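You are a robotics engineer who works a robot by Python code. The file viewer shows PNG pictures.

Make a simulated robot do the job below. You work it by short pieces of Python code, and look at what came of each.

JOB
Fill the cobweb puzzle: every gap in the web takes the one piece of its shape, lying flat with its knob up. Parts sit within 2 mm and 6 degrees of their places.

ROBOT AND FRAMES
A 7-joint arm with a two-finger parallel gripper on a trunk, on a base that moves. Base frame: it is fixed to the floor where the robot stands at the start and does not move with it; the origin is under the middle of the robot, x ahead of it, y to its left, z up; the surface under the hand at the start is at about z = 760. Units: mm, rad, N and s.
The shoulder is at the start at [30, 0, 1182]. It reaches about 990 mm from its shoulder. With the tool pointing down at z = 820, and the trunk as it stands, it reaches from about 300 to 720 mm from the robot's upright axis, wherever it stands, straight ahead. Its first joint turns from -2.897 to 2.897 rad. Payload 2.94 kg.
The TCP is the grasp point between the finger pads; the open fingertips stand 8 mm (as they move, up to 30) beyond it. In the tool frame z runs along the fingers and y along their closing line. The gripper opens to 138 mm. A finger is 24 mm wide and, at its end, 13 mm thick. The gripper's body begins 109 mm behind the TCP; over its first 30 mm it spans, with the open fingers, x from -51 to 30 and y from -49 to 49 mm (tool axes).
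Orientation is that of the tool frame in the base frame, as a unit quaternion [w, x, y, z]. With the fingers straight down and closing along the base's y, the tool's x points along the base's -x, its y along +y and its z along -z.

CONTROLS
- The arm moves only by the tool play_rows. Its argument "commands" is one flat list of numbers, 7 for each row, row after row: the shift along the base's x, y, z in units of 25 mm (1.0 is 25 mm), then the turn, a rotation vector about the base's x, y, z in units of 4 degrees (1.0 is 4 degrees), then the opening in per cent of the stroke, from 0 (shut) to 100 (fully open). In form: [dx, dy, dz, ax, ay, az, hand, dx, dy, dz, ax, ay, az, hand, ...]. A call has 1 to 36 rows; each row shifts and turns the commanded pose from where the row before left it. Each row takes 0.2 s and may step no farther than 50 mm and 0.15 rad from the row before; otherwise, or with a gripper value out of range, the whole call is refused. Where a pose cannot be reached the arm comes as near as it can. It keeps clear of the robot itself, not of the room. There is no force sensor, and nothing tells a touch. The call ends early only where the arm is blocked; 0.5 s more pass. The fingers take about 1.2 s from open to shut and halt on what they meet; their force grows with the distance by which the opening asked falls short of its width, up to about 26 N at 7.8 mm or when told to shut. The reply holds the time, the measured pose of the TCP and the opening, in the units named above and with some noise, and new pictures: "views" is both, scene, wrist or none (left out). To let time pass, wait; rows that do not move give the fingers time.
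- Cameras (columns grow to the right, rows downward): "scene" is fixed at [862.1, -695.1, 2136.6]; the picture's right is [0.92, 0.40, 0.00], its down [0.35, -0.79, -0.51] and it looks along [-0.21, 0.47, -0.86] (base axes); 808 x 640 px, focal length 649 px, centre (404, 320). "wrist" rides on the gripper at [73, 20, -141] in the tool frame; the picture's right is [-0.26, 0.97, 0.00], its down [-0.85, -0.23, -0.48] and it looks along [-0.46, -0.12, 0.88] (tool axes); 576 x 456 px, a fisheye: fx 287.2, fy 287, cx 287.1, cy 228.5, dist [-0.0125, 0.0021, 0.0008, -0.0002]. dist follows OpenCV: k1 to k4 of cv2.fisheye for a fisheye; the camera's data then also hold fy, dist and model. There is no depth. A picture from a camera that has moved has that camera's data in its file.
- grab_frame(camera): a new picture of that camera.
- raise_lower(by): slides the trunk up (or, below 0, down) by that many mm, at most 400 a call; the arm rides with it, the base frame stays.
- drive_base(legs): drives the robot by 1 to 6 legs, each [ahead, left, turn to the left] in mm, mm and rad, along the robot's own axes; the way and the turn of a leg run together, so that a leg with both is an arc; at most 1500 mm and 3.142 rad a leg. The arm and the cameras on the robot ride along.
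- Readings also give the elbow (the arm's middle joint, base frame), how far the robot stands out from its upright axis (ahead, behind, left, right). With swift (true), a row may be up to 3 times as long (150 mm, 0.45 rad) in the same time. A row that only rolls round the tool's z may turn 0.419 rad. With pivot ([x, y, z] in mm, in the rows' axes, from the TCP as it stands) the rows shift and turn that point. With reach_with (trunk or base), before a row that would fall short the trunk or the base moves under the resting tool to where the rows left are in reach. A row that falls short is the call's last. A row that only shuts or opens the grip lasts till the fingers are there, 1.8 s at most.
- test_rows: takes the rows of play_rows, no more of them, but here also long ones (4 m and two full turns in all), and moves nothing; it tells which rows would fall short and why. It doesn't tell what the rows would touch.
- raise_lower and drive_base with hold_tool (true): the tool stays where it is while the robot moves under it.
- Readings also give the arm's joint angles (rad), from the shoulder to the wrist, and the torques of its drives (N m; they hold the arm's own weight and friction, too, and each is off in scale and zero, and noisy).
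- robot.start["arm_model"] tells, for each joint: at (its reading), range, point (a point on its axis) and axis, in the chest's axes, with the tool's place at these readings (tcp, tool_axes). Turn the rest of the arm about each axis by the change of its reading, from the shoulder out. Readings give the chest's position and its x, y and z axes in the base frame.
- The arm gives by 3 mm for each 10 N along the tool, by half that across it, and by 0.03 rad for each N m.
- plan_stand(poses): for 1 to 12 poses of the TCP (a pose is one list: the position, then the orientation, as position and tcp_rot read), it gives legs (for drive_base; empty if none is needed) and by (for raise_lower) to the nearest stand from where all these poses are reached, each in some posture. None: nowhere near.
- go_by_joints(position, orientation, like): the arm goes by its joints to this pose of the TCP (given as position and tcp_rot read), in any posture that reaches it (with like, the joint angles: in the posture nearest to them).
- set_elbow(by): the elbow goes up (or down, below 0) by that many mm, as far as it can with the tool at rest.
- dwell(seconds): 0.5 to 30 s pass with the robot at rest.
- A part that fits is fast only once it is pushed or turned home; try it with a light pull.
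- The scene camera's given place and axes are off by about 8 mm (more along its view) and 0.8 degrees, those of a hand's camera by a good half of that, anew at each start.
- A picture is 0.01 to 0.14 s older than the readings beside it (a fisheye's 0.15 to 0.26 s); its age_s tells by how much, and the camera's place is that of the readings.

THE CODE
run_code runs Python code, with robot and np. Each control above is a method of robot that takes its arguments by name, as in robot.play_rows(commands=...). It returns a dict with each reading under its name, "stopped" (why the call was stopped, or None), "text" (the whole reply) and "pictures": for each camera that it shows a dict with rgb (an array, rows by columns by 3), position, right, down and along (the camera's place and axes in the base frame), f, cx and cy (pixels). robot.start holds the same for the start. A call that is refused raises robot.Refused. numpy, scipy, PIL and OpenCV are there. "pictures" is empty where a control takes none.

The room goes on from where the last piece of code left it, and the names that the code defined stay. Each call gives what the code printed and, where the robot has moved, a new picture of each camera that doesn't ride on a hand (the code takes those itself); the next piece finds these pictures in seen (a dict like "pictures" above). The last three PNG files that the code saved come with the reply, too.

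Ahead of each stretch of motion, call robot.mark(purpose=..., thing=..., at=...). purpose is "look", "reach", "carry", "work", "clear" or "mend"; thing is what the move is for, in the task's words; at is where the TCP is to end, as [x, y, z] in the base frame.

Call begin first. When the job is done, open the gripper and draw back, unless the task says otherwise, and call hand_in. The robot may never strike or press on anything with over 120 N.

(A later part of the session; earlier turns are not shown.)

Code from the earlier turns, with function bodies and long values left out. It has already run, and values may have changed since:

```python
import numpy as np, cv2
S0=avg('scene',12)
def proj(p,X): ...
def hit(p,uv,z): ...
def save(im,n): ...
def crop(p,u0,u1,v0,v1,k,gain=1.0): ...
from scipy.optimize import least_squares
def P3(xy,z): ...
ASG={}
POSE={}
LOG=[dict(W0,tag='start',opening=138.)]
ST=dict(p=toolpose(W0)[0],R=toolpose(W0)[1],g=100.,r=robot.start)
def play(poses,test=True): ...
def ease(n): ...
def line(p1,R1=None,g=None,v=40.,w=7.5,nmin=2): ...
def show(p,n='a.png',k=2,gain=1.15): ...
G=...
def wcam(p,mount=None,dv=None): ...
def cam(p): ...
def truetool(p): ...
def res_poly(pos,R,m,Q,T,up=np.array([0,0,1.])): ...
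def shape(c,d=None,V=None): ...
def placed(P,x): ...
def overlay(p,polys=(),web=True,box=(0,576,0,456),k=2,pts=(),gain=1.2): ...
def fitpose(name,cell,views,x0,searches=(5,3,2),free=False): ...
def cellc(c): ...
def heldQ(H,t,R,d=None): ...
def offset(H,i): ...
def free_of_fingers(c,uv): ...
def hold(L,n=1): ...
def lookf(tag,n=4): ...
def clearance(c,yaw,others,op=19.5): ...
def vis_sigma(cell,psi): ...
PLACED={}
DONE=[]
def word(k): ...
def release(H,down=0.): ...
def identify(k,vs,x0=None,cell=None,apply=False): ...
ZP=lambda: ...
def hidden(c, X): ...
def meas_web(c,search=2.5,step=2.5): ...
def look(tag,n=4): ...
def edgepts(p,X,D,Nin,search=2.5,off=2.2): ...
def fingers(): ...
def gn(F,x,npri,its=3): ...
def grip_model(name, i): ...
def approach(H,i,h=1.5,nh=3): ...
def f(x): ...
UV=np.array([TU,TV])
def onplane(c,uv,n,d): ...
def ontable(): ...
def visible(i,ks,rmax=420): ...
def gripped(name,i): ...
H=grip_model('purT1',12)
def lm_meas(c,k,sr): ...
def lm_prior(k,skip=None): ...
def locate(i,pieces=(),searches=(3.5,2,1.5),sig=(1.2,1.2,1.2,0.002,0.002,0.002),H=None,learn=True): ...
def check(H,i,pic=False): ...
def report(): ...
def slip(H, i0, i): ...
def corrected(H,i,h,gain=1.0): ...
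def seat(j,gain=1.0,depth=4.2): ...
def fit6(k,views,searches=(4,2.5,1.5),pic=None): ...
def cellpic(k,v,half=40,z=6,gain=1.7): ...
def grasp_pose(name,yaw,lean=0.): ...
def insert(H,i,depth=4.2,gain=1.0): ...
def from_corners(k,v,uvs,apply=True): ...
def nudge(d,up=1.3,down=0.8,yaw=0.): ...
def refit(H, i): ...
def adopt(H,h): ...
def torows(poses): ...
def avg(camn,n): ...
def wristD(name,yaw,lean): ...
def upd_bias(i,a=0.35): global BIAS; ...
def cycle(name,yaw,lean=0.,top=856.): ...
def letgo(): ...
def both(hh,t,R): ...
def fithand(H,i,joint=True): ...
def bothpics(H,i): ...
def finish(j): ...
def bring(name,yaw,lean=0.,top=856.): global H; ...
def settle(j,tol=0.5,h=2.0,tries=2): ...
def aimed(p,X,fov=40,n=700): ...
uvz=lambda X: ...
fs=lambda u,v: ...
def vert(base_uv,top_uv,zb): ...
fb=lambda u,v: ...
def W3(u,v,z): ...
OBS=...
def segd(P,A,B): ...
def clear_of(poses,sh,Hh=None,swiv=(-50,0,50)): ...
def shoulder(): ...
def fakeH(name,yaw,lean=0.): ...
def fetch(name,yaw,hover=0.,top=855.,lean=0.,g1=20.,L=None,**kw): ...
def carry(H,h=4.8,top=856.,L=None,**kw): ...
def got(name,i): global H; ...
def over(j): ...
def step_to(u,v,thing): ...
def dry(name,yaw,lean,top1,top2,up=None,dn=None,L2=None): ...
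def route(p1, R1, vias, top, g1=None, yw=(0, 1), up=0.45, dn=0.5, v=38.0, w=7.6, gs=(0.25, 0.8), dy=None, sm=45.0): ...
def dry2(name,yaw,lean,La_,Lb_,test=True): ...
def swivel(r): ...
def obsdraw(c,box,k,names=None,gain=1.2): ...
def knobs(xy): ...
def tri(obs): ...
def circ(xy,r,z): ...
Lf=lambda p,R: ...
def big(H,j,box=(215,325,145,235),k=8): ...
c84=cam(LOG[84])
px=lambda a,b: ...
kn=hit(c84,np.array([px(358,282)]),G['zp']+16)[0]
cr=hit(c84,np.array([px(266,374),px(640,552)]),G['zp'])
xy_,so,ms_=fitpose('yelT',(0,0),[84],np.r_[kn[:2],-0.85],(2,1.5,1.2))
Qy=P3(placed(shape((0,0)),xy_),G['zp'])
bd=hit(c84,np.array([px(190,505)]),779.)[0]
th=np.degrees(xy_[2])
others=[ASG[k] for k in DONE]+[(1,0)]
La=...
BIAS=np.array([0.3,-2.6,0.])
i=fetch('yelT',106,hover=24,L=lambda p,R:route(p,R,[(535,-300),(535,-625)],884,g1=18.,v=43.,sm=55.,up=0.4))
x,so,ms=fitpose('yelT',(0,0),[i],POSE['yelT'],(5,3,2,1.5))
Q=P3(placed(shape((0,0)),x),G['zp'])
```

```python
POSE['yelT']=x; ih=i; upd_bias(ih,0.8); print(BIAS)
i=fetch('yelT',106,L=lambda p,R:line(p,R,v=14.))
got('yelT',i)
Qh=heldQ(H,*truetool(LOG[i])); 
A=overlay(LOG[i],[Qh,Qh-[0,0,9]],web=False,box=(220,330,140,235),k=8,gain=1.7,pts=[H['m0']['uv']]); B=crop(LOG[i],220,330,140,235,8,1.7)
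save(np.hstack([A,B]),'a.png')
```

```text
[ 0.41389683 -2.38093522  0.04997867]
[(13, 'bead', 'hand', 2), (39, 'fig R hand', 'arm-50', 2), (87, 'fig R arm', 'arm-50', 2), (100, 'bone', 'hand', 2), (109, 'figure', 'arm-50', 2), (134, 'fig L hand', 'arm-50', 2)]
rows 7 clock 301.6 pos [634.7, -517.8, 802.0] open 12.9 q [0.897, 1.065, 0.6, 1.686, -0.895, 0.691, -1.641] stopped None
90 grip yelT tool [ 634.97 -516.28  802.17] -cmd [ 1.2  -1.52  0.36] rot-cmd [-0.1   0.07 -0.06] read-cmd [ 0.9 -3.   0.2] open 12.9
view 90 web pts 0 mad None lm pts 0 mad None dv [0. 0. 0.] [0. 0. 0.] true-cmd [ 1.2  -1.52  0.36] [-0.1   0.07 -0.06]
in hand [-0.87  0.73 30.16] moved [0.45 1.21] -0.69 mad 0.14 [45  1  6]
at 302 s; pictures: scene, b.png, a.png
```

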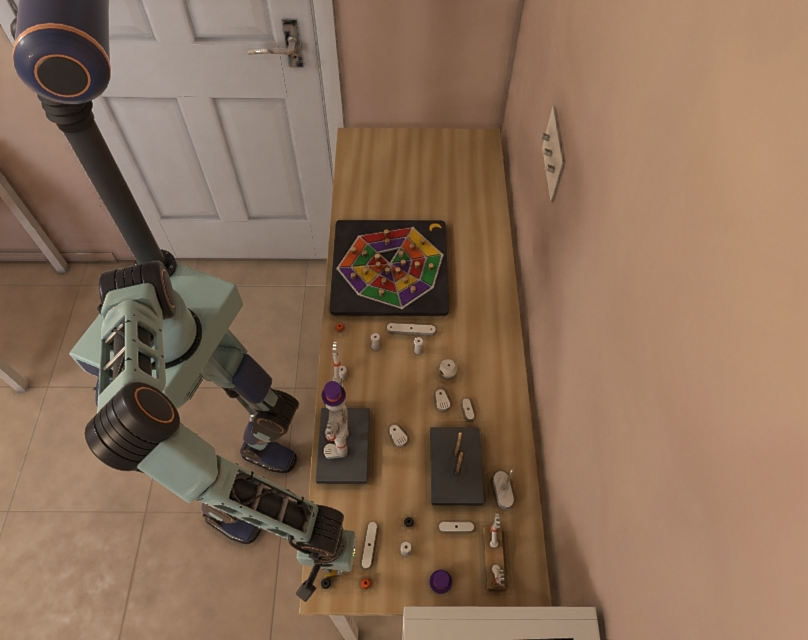

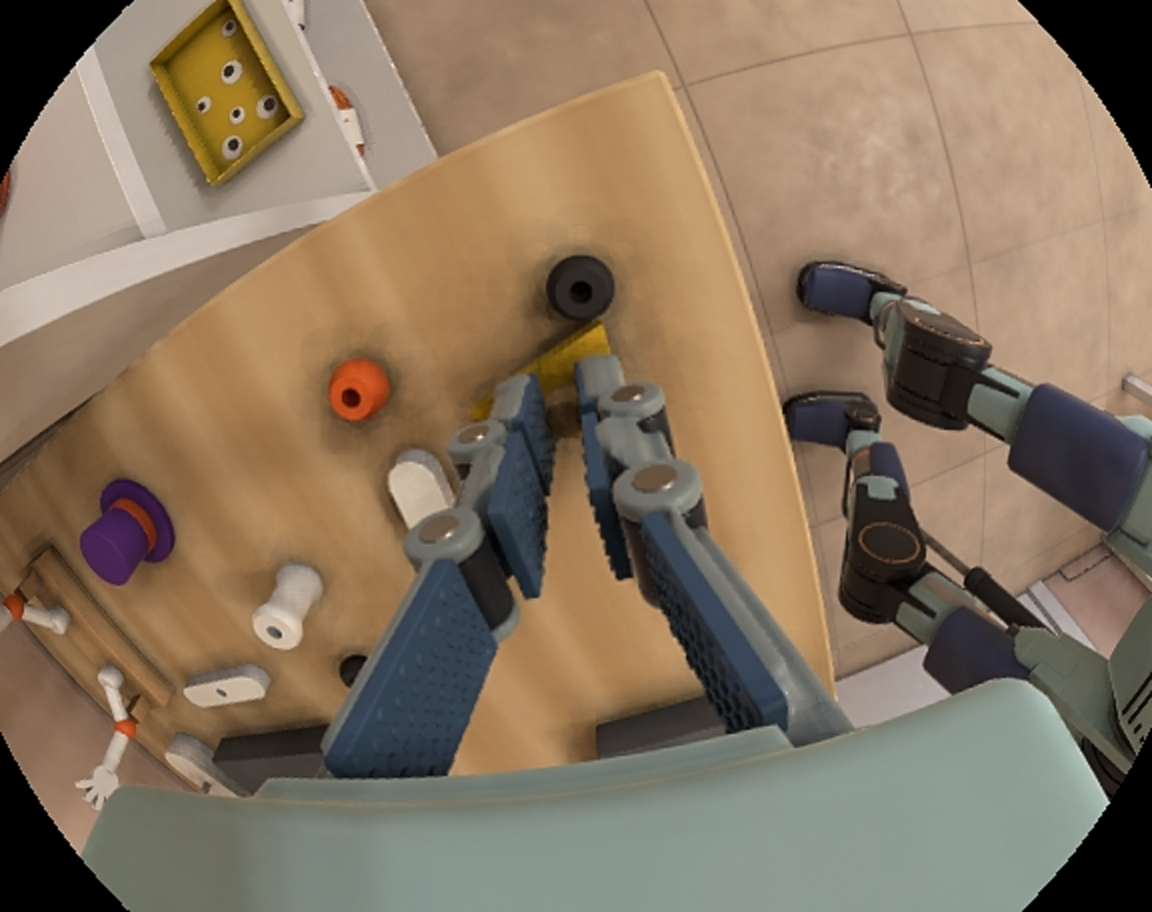

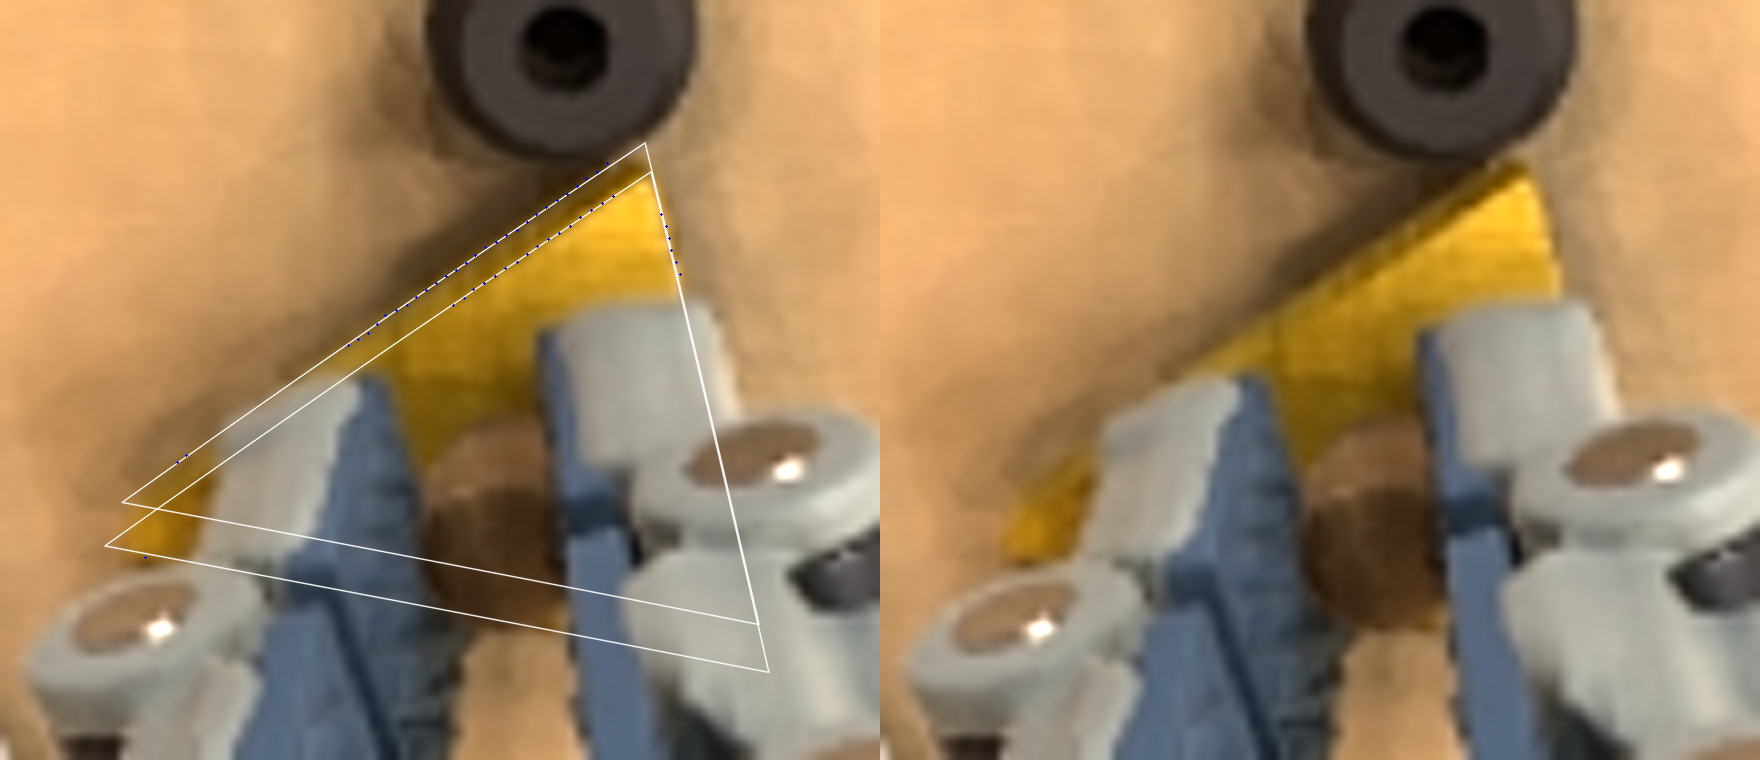

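```python
BIAS=np.array([0.9,-2.9,0.])
Lf=lambda p,R:route(p,R,[(535,-625),(535,-300)],890,yw=(0.3,0.98),up=0.4,v=44.,sm=55.)
j=over(carry(H,L=Lf))
```

```text
[(0, 'bead', 'piece', 0), (35, 'bone', 'piece', 18), (42, 'fig R hand', 'arm-50', 0), (53, 'peg', 'hand', 11), (62, 'skull', 'piece', 16), (63, 'fig R arm', 'hand', 6)]
rows 33 clock 308.3 pos [414.5, 242.9, 821.9] open 12.9 q [-0.67, 1.248, 0.813, 1.33, -0.979, 0.983, -1.033] stopped None
91 over yelT tool [414.34 243.56 822.63] -cmd [ 0.17 -2.62 -0.58] rot-cmd [ 0.08 -0.01 -0.54] read-cmd [ 0.3 -3.3 -1.3] open 12.9
view 91 web pts 17 mad 0.1 lm pts 1576 mad 0.24 dv [ 0.73  0.6  -0.14] [-0.06  0.13  0.09] true-cmd [ 0.9  -2.02 -0.72] [ 0.02  0.12 -0.45]
hand: shift [-0.02  0.01  0.  ] turn [ 0.02 -0.01  0.05] mad now 0.78 [0 1]
underside off gap [-0.1   0.92  4.08] turn [ 0.04  0.11 -0.4 ] worst edge 0.95
at 308 s; pictures: scene, a.png, c.png
```

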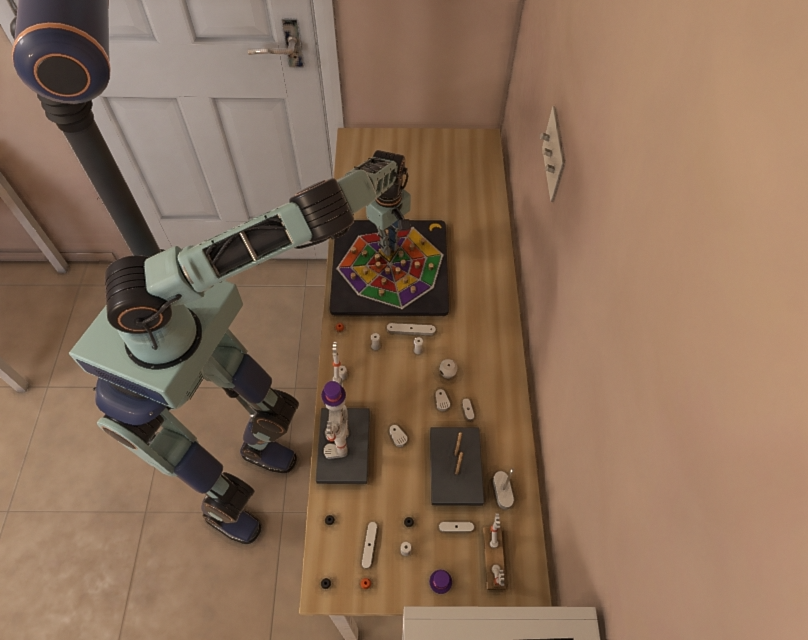

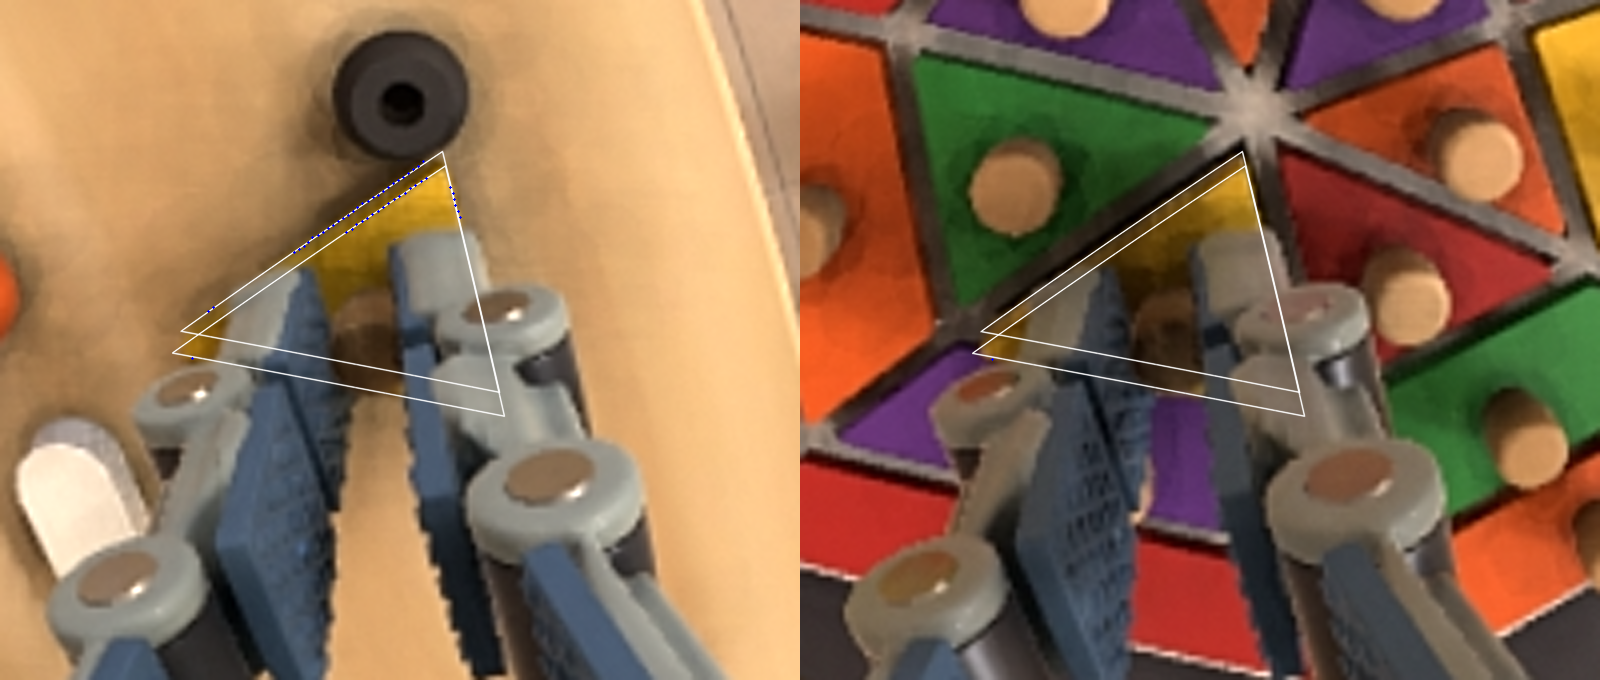

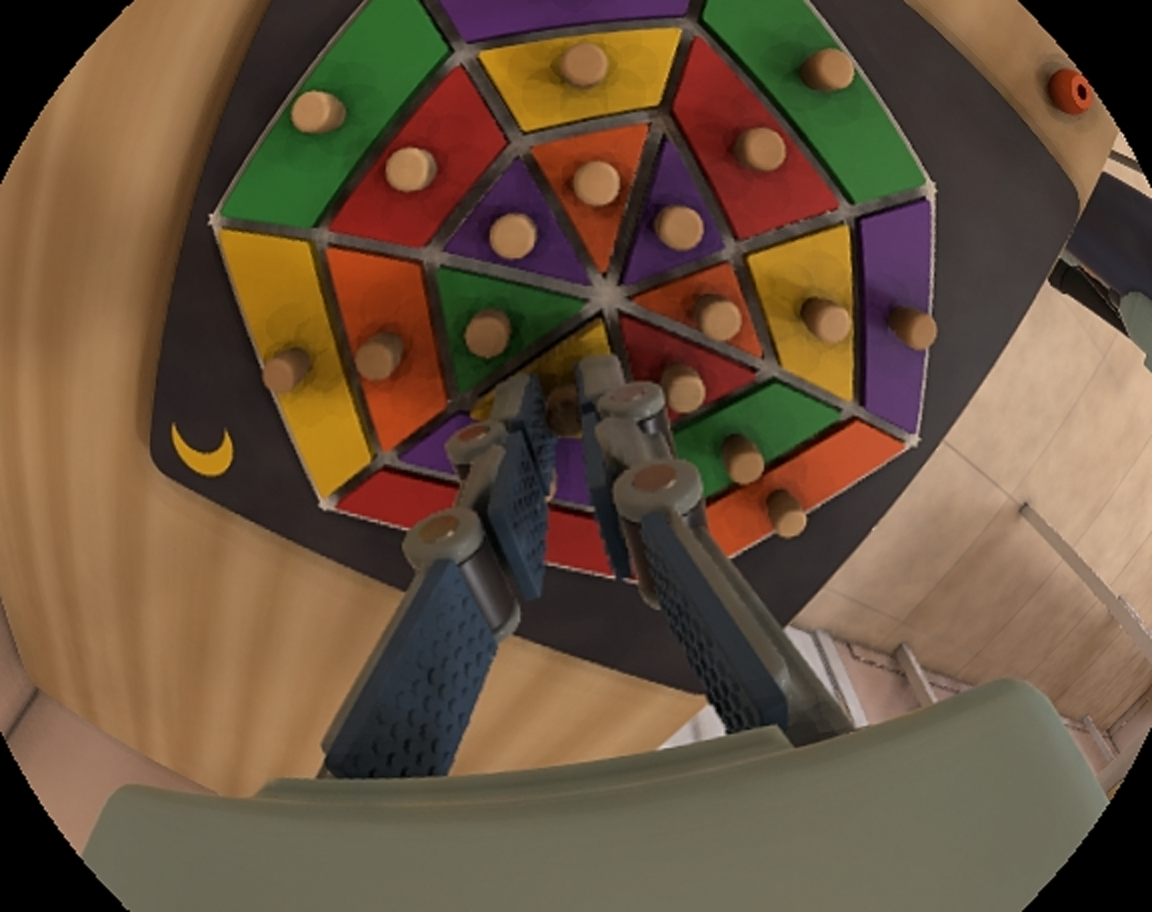

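```python
j=finish(j); big(H,j,(220,330,140,235))
```

```text
underside off gap [-0.1   0.92  4.08] turn [ 0.04  0.11 -0.4 ] worst edge 0.95
rows 5 clock 309.4 pos [414.4, 243.0, 820.8] open 12.9 q [-0.675, 1.251, 0.812, 1.323, -0.981, 0.991, -1.042] stopped None
92 low yelT tool [415.41 243.02 821.19] -cmd [ 1.18 -2.33  0.06] rot-cmd [-0.39 -0.2  -0.27] read-cmd [ 0.2 -2.3 -0.3] open 12.9
view 92 web pts 10 mad 0.14 lm pts 1574 mad 0.24 dv [0.05 0.31 0.25] [-0.03  0.16  0.06] true-cmd [ 1.23 -2.02  0.31] [-0.42 -0.03 -0.21]
hand: shift [-0.02  0.01  0.  ] turn [ 0.02 -0.01  0.05] mad now 0.83 [0 1]
underside off gap [ 0.42 -0.23  3.04] turn [-0.42 -0.09  0.11] worst edge 0.48
rows 6 clock 310.7 pos [414.5, 243.1, 813.7] open 12.9 q [-0.674, 1.262, 0.806, 1.325, -0.986, 0.97, -1.04] stopped None
93 in yelT tool [415.2  243.28 813.65] -cmd [ 1.23 -2.12 -0.24] rot-cmd [-0.15 -0.06 -0.15] read-cmd [ 0.5 -2.3 -0.2] open 12.9
view 93 web pts 38 mad 0.1 lm pts 1562 mad 0.24 dv [-0.03  0.57  0.82] [-0.03  0.17 -0.03] true-cmd [ 1.2  -1.55  0.58] [-0.18  0.11 -0.19]
hand: shift [-0.02  0.01  0.  ] turn [ 0.02 -0.01  0.05] mad now 0.76 [0 1]
underside off gap [ 0.01  0.61 -3.94] turn [0.04 0.1  0.08] worst edge 0.5
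[-0.27, -16.39, 6.11, -5.03, 0.06, 0.02, 0.04] [-0.4, -16.13, 6.14, -5.54, 0.08, 0.16, -0.01]
at 311 s; pictures: scene, a.png
```

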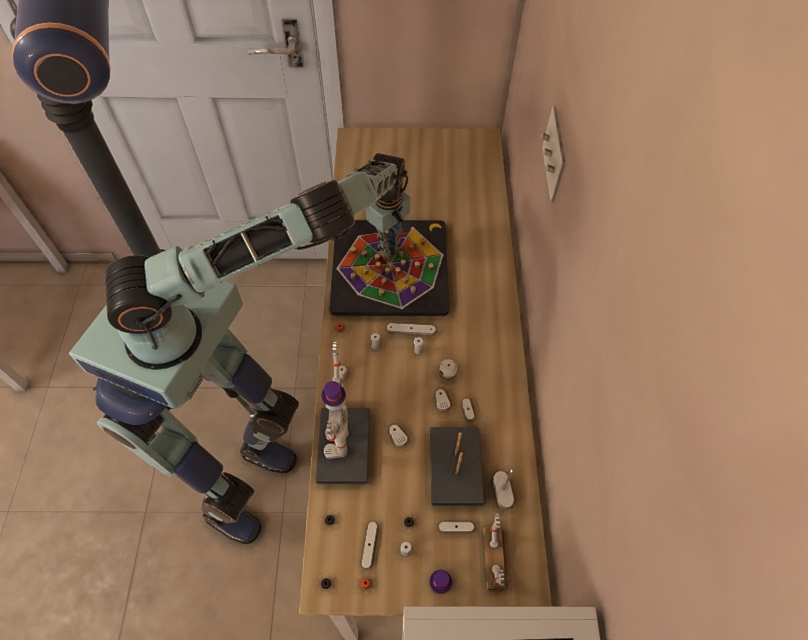

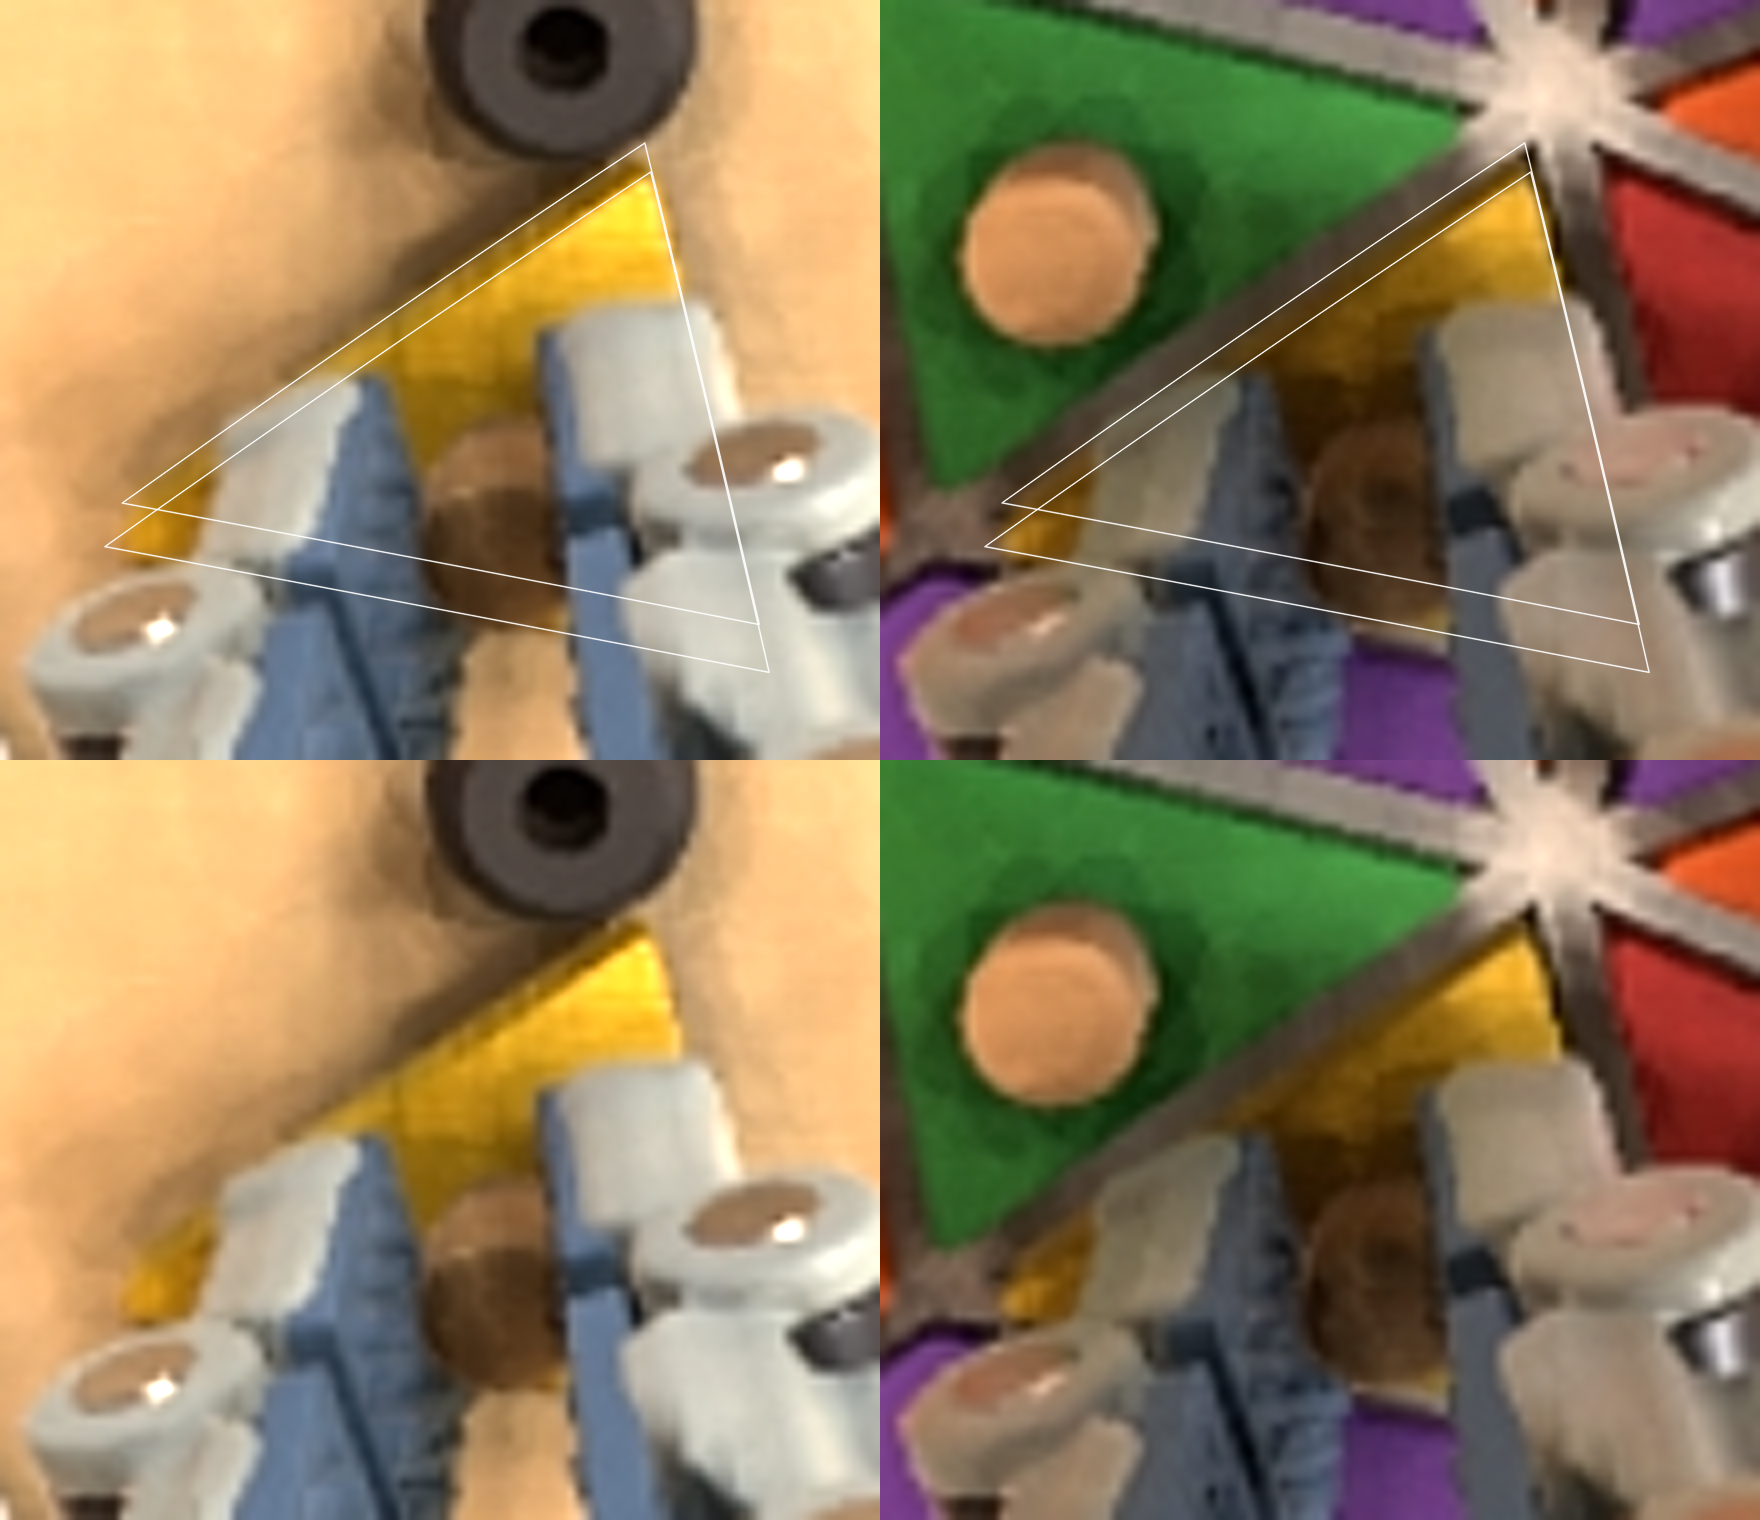

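```python
letgo()
ctr=G['V'][0] if np.linalg.norm(G['V'][0]-G['V'].mean(0))<30 else G['V'].mean(0); print(ctr,G['V'].mean(0))
p0,R0=ST['p'].copy(),ST['R'].copy(); cd=(R0@np.array([73,20,0.]))[:2]; cd/=np.linalg.norm(cd)
p1=np.r_[G['V'].mean(0)+cd*45,975.]
robot.mark(purpose='clear',thing='the filled cobweb puzzle',at=p1.round(1).tolist())
L=[]
for s in ease(10):
    z=p0[2]+(p1[2]-p0[2])*s; f=np.clip((z-p0[2]-28)/(p1[2]-p0[2]-28),0,1); f=f*f*(3-2*f)
    g=14+86*np.clip((z-p0[2]-35)/(p1[2]-p0[2]-45),0,1)
    L.append((np.r_[p0[:2]+(p1[:2]-p0[:2])*f,z],R0,float(g)))
print([(p.round().tolist(),round(g)) for p,R,g in L]); clear_of(L,shoulder())
play(hold(L,2)); i=lookf('end'); show(LOG[i],'a.png')
```

```text
underside off gap [ 0.01  0.61 -3.94] turn [0.04 0.1  0.08] worst edge 0.5
rows 1 clock 311.5 pos [414.5, 243.1, 813.6] open 19.6 q [-0.674, 1.262, 0.806, 1.325, -0.986, 0.97, -1.04] stopped None
[428.78868774 215.16852336] [434.88341175 210.67154189]
[([414.0, 245.0, 821.0], 14), ([414.0, 245.0, 833.0], 14), ([415.0, 245.0, 851.0], 15), ([421.0, 237.0, 872.0], 31), ([433.0, 224.0, 894.0], 48), ([448.0, 208.0, 917.0], 65), ([460.0, 195.0, 938.0], 80), ([467.0, 187.0, 955.0], 93), ([470.0, 184.0, 968.0], 100), ([470.0, 183.0, 975.0], 100)]
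[(147, 'fig L hand', 'arm50', 0), (200, 'fig L arm', 'arm50', 0), (212, 'bone', 'hand', 6), (212, 'figure', 'arm50', 0), (259, 'back wall', 'hand', 9), (260, 'fig R hand', 'arm50', 6)]
rows 12 clock 314.0 pos [469.6, 180.8, 974.3] open 138.0 q [-0.414, 0.958, 0.963, 1.485, -0.833, 1.145, -1.194] stopped None
94 end tool [469.99 181.58 975.66] -cmd [-0.39 -1.44  0.66] rot-cmd [-0.28 -0.14 -0.27] read-cmd [-0.8 -2.2 -0.7] open 138.0
at 314 s; pictures: scene, a.png
```

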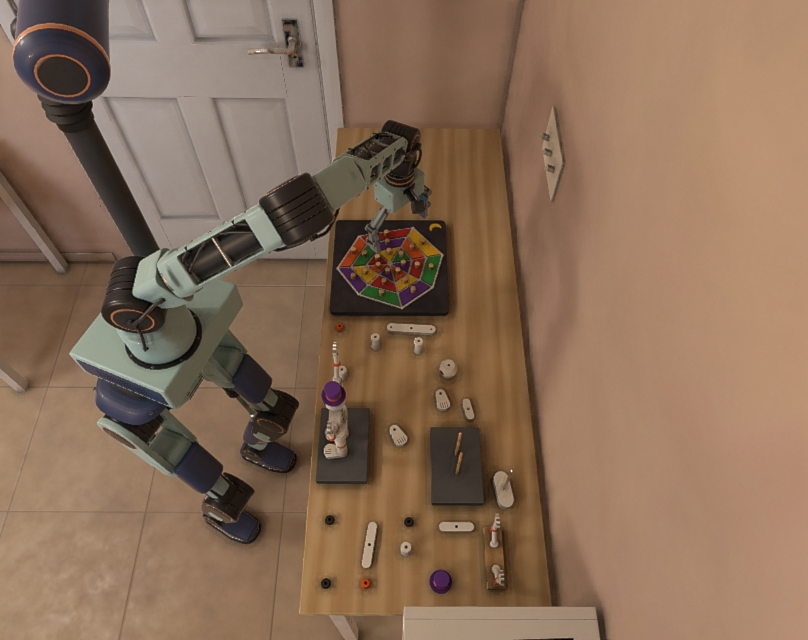

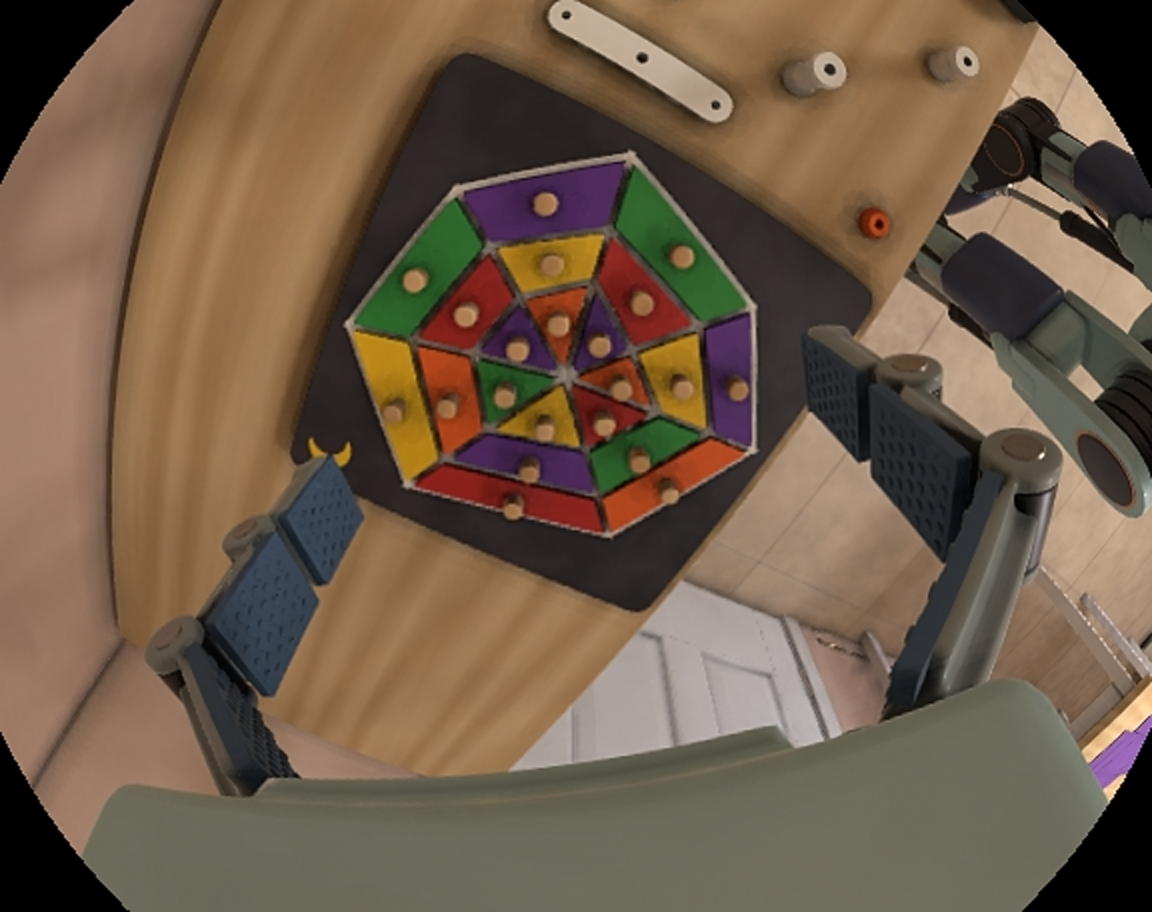

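```python
locate(i,H=None)
p=LOG[i]; print(p['placed'])
# refine the last view on the placed pieces
dv=p['dv'].copy(); T4=G['T']-G['wh']
for sr in (4,2.5,1.5):
    p['dv']=dv; c=cam(p); c['heldQ']=None
    ml={k:lm_meas(c,k,sr) for k in DONE}; ml={k:m for k,m in ml.items() if m}
    def F(d):
        C=wcam(p,None,d); return np.concatenate([res_poly(*C,m,P3(placed(shape(ASG[k]),PLACED[k]),ZP()),T4)/0.6 for k,m in ml.items()]+[d/[2,2,2,.004,.004,.004]])
    dv=least_squares(F,dv,loss='soft_l1',x_scale=[1,1,1,.003,.003,.003]).x
p['dv']=dv; p['ml']=ml; print(dv.round(3),len(ml))
for k in DONE:
    vs=[v for v in range(len(LOG)) if k in LOG[v].get('placed',[]) and LOG[v].get('ml',{}).get(k) is not None and v>=60]
    P=shape(ASG[k]); x0=np.r_[cellc(ASG[k]),0,0,0,0]
    def Qof(x):
        Q=placed(P,x[:3]); return np.c_[Q,ZP()+x[3]+(Q-x[:2])@x[4:6]]
    Cs={v:wcam(LOG[v]) for v in vs}
    f=lambda x:np.concatenate([res_poly(*Cs[v],LOG[v]['ml'][k],Qof(x),T4) for v in vs]+[(x-x0)/[20,20,1,20,.5,.5]])
    so=least_squares(f,x0,loss='soft_l1',f_scale=0.4); x=so.x
    print(f"{k:6s}{str(ASG[k]):7s} views {len(vs):2d} off {np.linalg.norm(x[:2]-x0[:2]):.2f} turn {np.degrees(x[2]):5.2f} dz {x[3]:5.2f} tilt {np.degrees(np.linalg.norm(x[4:])):.2f} mad {1.48*np.median(np.abs(so.fun)):.2f}")
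polys=[P3(placed(shape(ASG[k]),np.r_[cellc(ASG[k]),0]),ZP()) for k in DONE]
for k in DONE:
    a=np.linspace(0,2*np.pi,20,endpoint=False); polys.append(P3(np.c_[np.cos(a),np.sin(a)]*6.4+cellc(ASG[k]),ZP()+16))
save(overlay(p,polys,web=False,box=(160,395,65,280),k=5,gain=1.5),'a.png')
save(crop(p,160,395,65,280,5,1.5),'b.png')
s0=dict(S0); s1=dict(seen['scene'])
save(np.hstack([crop(s0,290,570,200,630,3,1.1),crop(s1,290,570,200,630,3,1.1)]),'c.png')
```

```text
view 94 web pts 194 mad 0.14 lm pts 0 mad None dv [ 0.4  -0.41 -0.4 ] [-0.01  0.01  0.09] true-cmd [ 0.01 -1.86  0.26] [-0.29 -0.13 -0.18]
['red1', 'purT2', 'purT1', 'or1', 'grn3', 'pur1', 'yel1', 'yel2', 'pur2', 'grn1', 'grnT', 'grn2', 'red2', 'orT1', 'orT2', 'pur3', 'or2', 'yel3', 'red3', 'redT', 'yelT']
[ 1.786 -1.466 -1.149  0.005  0.007  0.001] 21
red1  (0, 2)  views 24 off 0.74 turn -0.11 dz -0.29 tilt 0.32 mad 0.19
purT2 (3, 0)  views 24 off 0.50 turn  0.04 dz  0.11 tilt 0.63 mad 0.33
purT1 (5, 0)  views 22 off 0.55 turn  0.03 dz  0.37 tilt 0.47 mad 0.36
or1   (1, 2)  views 24 off 0.12 turn -0.40 dz -0.14 tilt 1.09 mad 0.19
grn3  (3, 2)  views 24 off 0.49 turn -0.04 dz  0.01 tilt 0.78 mad 0.14
pur1  (4, 2)  views 24 off 0.22 turn  0.17 dz -0.39 tilt 0.53 mad 0.24
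yel1  (4, 1)  views 22 off 0.59 turn -0.23 dz -0.07 tilt 0.48 mad 0.23
yel2  (6, 2)  views 24 off 0.44 turn  0.13 dz  0.03 tilt 0.43 mad 0.21
pur2  (0, 1)  views 24 off 0.78 turn -0.17 dz  0.03 tilt 0.33 mad 0.27
grn1  (1, 1)  views 24 off 0.57 turn  0.28 dz  0.21 tilt 0.16 mad 0.20
grnT  (6, 0)  views 23 off 0.24 turn  0.07 dz  0.09 tilt 0.91 mad 0.16
grn2  (5, 2)  views 24 off 0.72 turn -0.13 dz  0.02 tilt 0.74 mad 0.21
red2  (3, 1)  views 17 off 0.74 turn  0.18 dz -0.17 tilt 1.00 mad 0.23
orT1  (4, 0)  views 23 off 0.57 turn  0.05 dz -0.17 tilt 0.17 mad 0.30
orT2  (2, 0)  views 10 off 0.44 turn  0.20 dz  0.29 tilt 1.97 mad 0.11
pur3  (2, 2)  views 14 off 0.48 turn  0.34 dz -0.14 tilt 0.45 mad 0.24
or2   (6, 1)  views 13 off 0.58 turn -0.05 dz -0.07 tilt 0.35 mad 0.16
yel3  (2, 1)  views 10 off 0.10 turn -0.43 dz -0.16 tilt 0.32 mad 0.15
red3  (5, 1)  views  7 off 0.34 turn -0.79 dz  0.67 tilt 0.58 mad 0.22
redT  (1, 0)  views  4 off 0.83 turn -1.17 dz  0.28 tilt 4.52 mad 0.10
yelT  (0, 0)  views  1 off 1.17 turn  0.72 dz  3.91 tilt 1.01 mad 0.08
at 314 s; pictures: a.png, b.png, c.png
```

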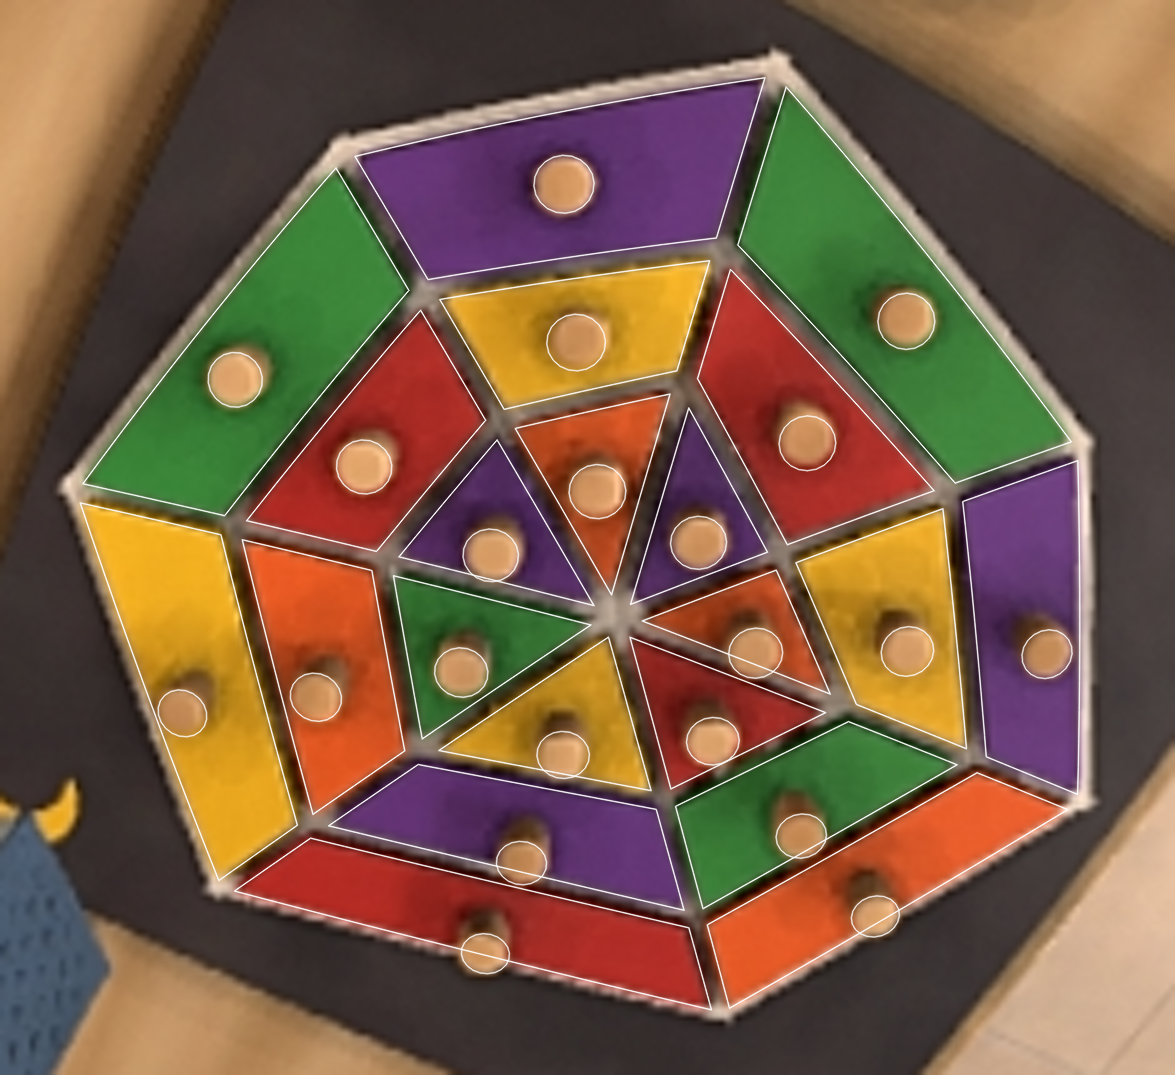

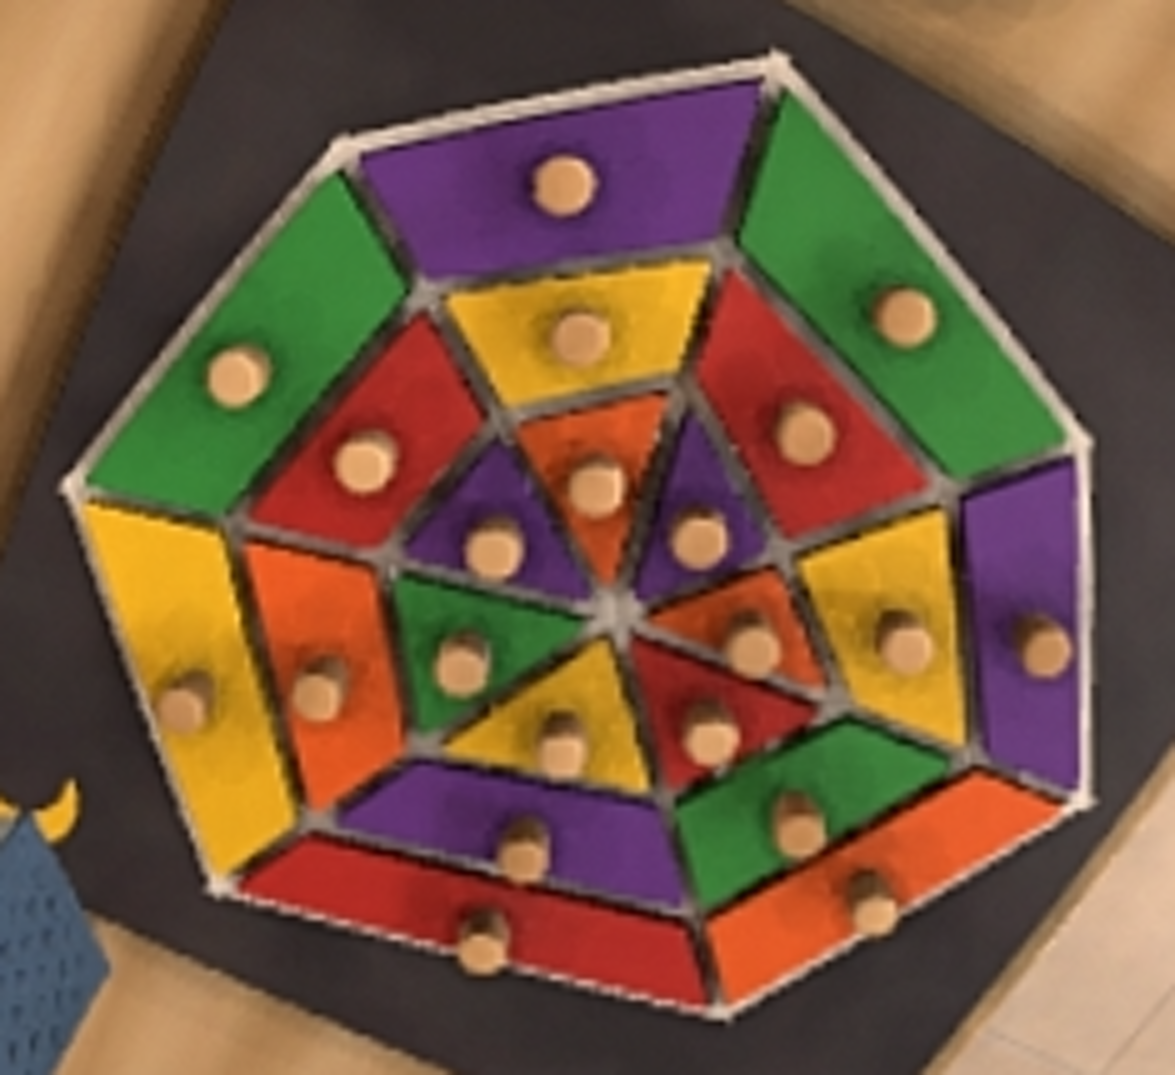

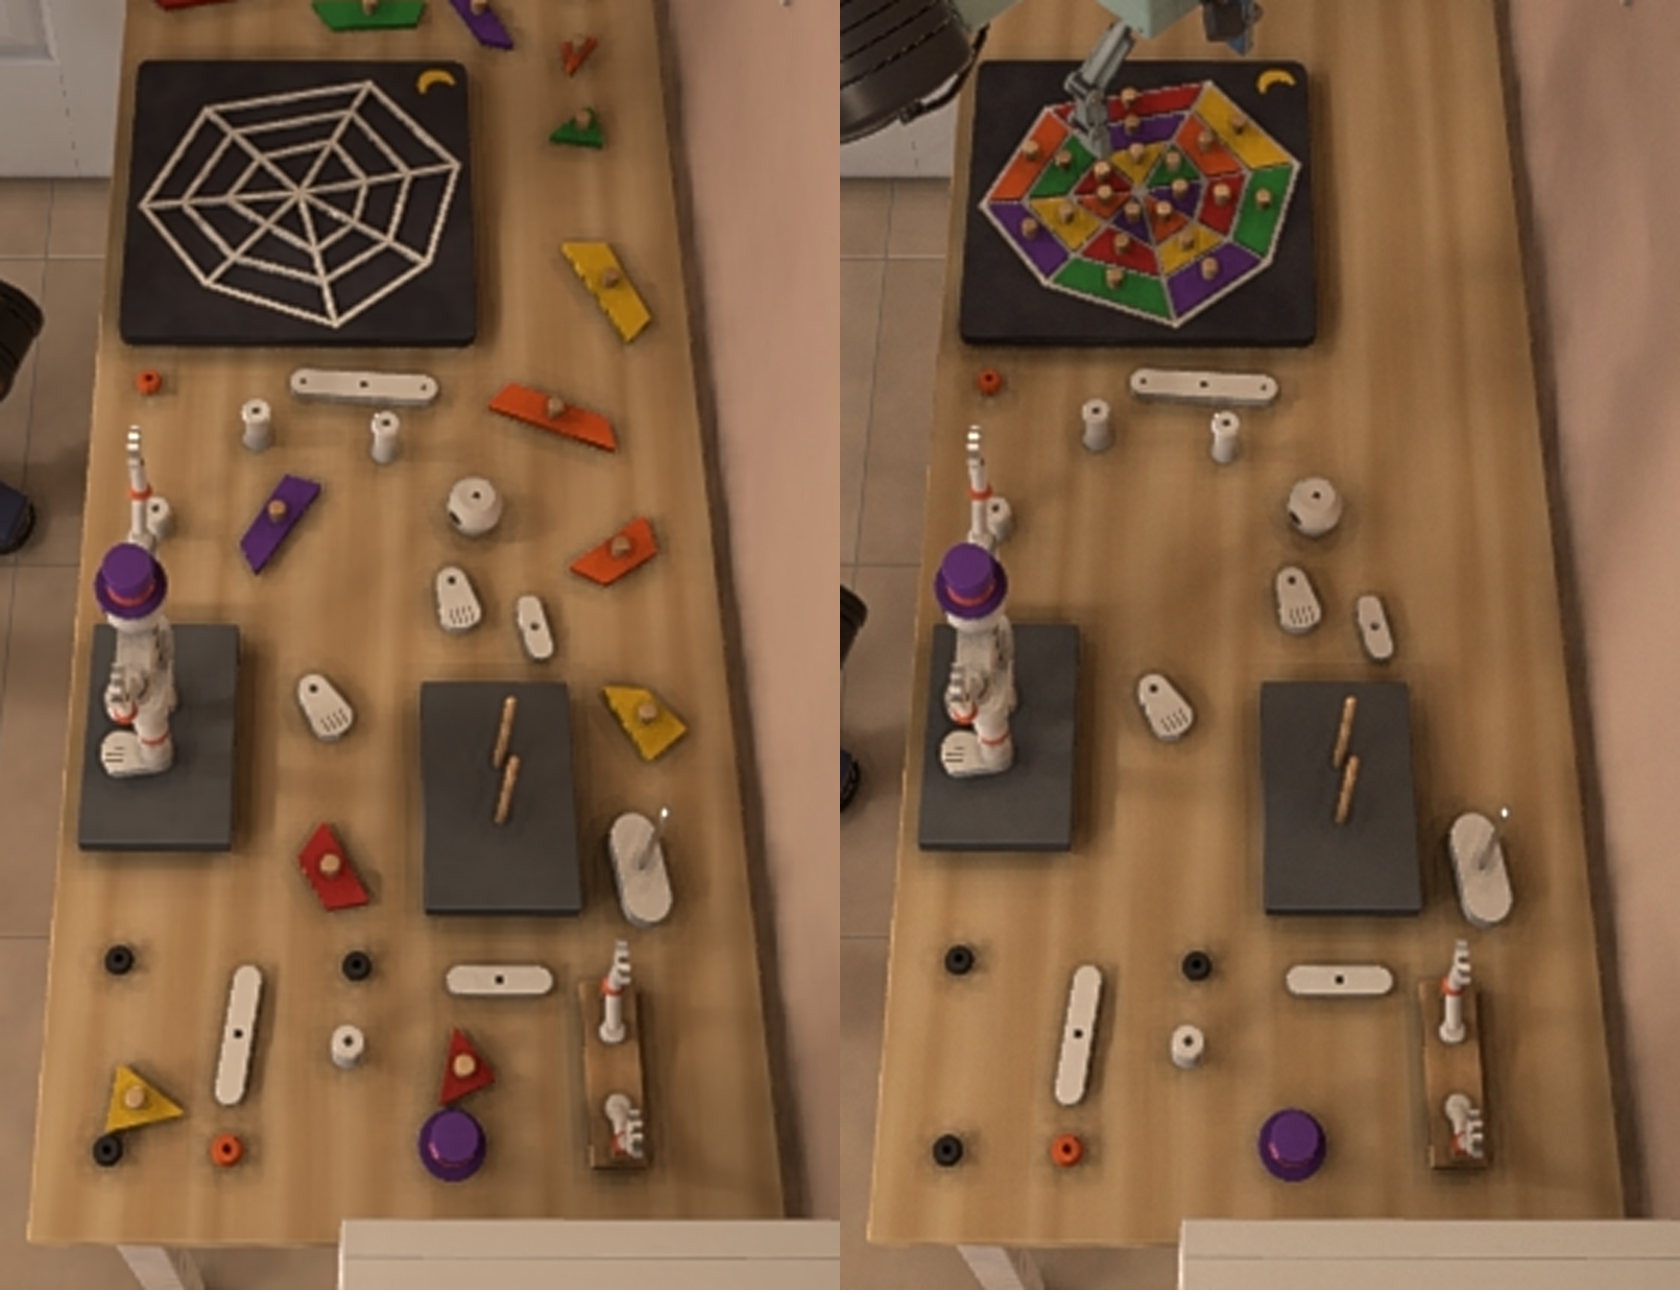

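```python
def planar(k,v):
    P=shape(ASG[k]); C=wcam(LOG[v]); x0=np.r_[cellc(ASG[k]),0]
    so=least_squares(lambda x:np.r_[res_poly(*C,LOG[v]['ml'][k],P3(placed(P,x),ZP()),T4),(x-x0)*[.1,.1,2]],x0,loss='soft_l1',f_scale=0.4)
    return so.x,1.48*np.median(np.abs(so.fun)),np.bincount(LOG[v]['ml'][k]['k'])
for k,vs in (('redT',(91,92,93,94)),('yelT',(94,)),('orT2',(81,86,91,94)),('grnT',(81,91,94))):
    for v in vs:
        x,m,n=planar(k,v); print(k,v,(x[:2]-cellc(ASG[k])).round(2),round(np.degrees(x[2]),2),round(m,2),n)
def kpic(k,v,x,half=45,z=8):
    c=cam(LOG[v]); u=proj(c,np.r_[x[:2],ZP()+6]); b=(int(u[0])-half,int(u[0])+half,int(u[1])-half,int(u[1])+half); a=np.linspace(0,2*np.pi,28,endpoint=False)
    return overlay(LOG[v],[P3(placed(shape(ASG[k]),x),ZP()),P3(np.c_[np.cos(a),np.sin(a)]*6.4+x[:2],ZP()+16)],web=False,box=b,k=z,gain=1.8)
xr=planar('redT',93)[0]; xy=planar('yelT',94)[0]
save(np.hstack([kpic('redT',93,xr,48,8),kpic('redT',94,xr,32,12)]),'a.png')
save(np.hstack([kpic('yelT',94,xy,32,12),crop(LOG[94],240,304,181,245,12,1.8)]),'b.png')
```

```text
redT 91 [-0.2   0.43] -0.51 0.24 [10  8 20]
redT 92 [-0.4   0.08] 0.2 0.38 [ 7 10 21]
redT 93 [-0.23  0.42] -0.42 0.28 [ 9  9 20]
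redT 94 [-0.26  0.59] -0.18 0.21 [21  9 31]
yelT 94 [-0.42  0.52] 0.84 0.11 [32 12 25]
orT2 81 [0.26 0.37] 0.4 0.12 [20 17 20]
orT2 86 [0.35 0.42] 0.02 0.11 [20 20 20]
orT2 91 [0.12 0.26] 0.43 0.08 [15 14 20]
orT2 94 [-0.3   0.24] -0.72 0.11 [12 18 19]
grnT 81 [-0.17 -0.  ] 0.33 0.17 [29 26 32]
grnT 91 [-0.19  0.22] 0.49 0.09 [29 16  8]
grnT 94 [-0.38  0.22] 0.66 0.16 [29 15 11]
at 314 s; pictures: a.png, b.png
```

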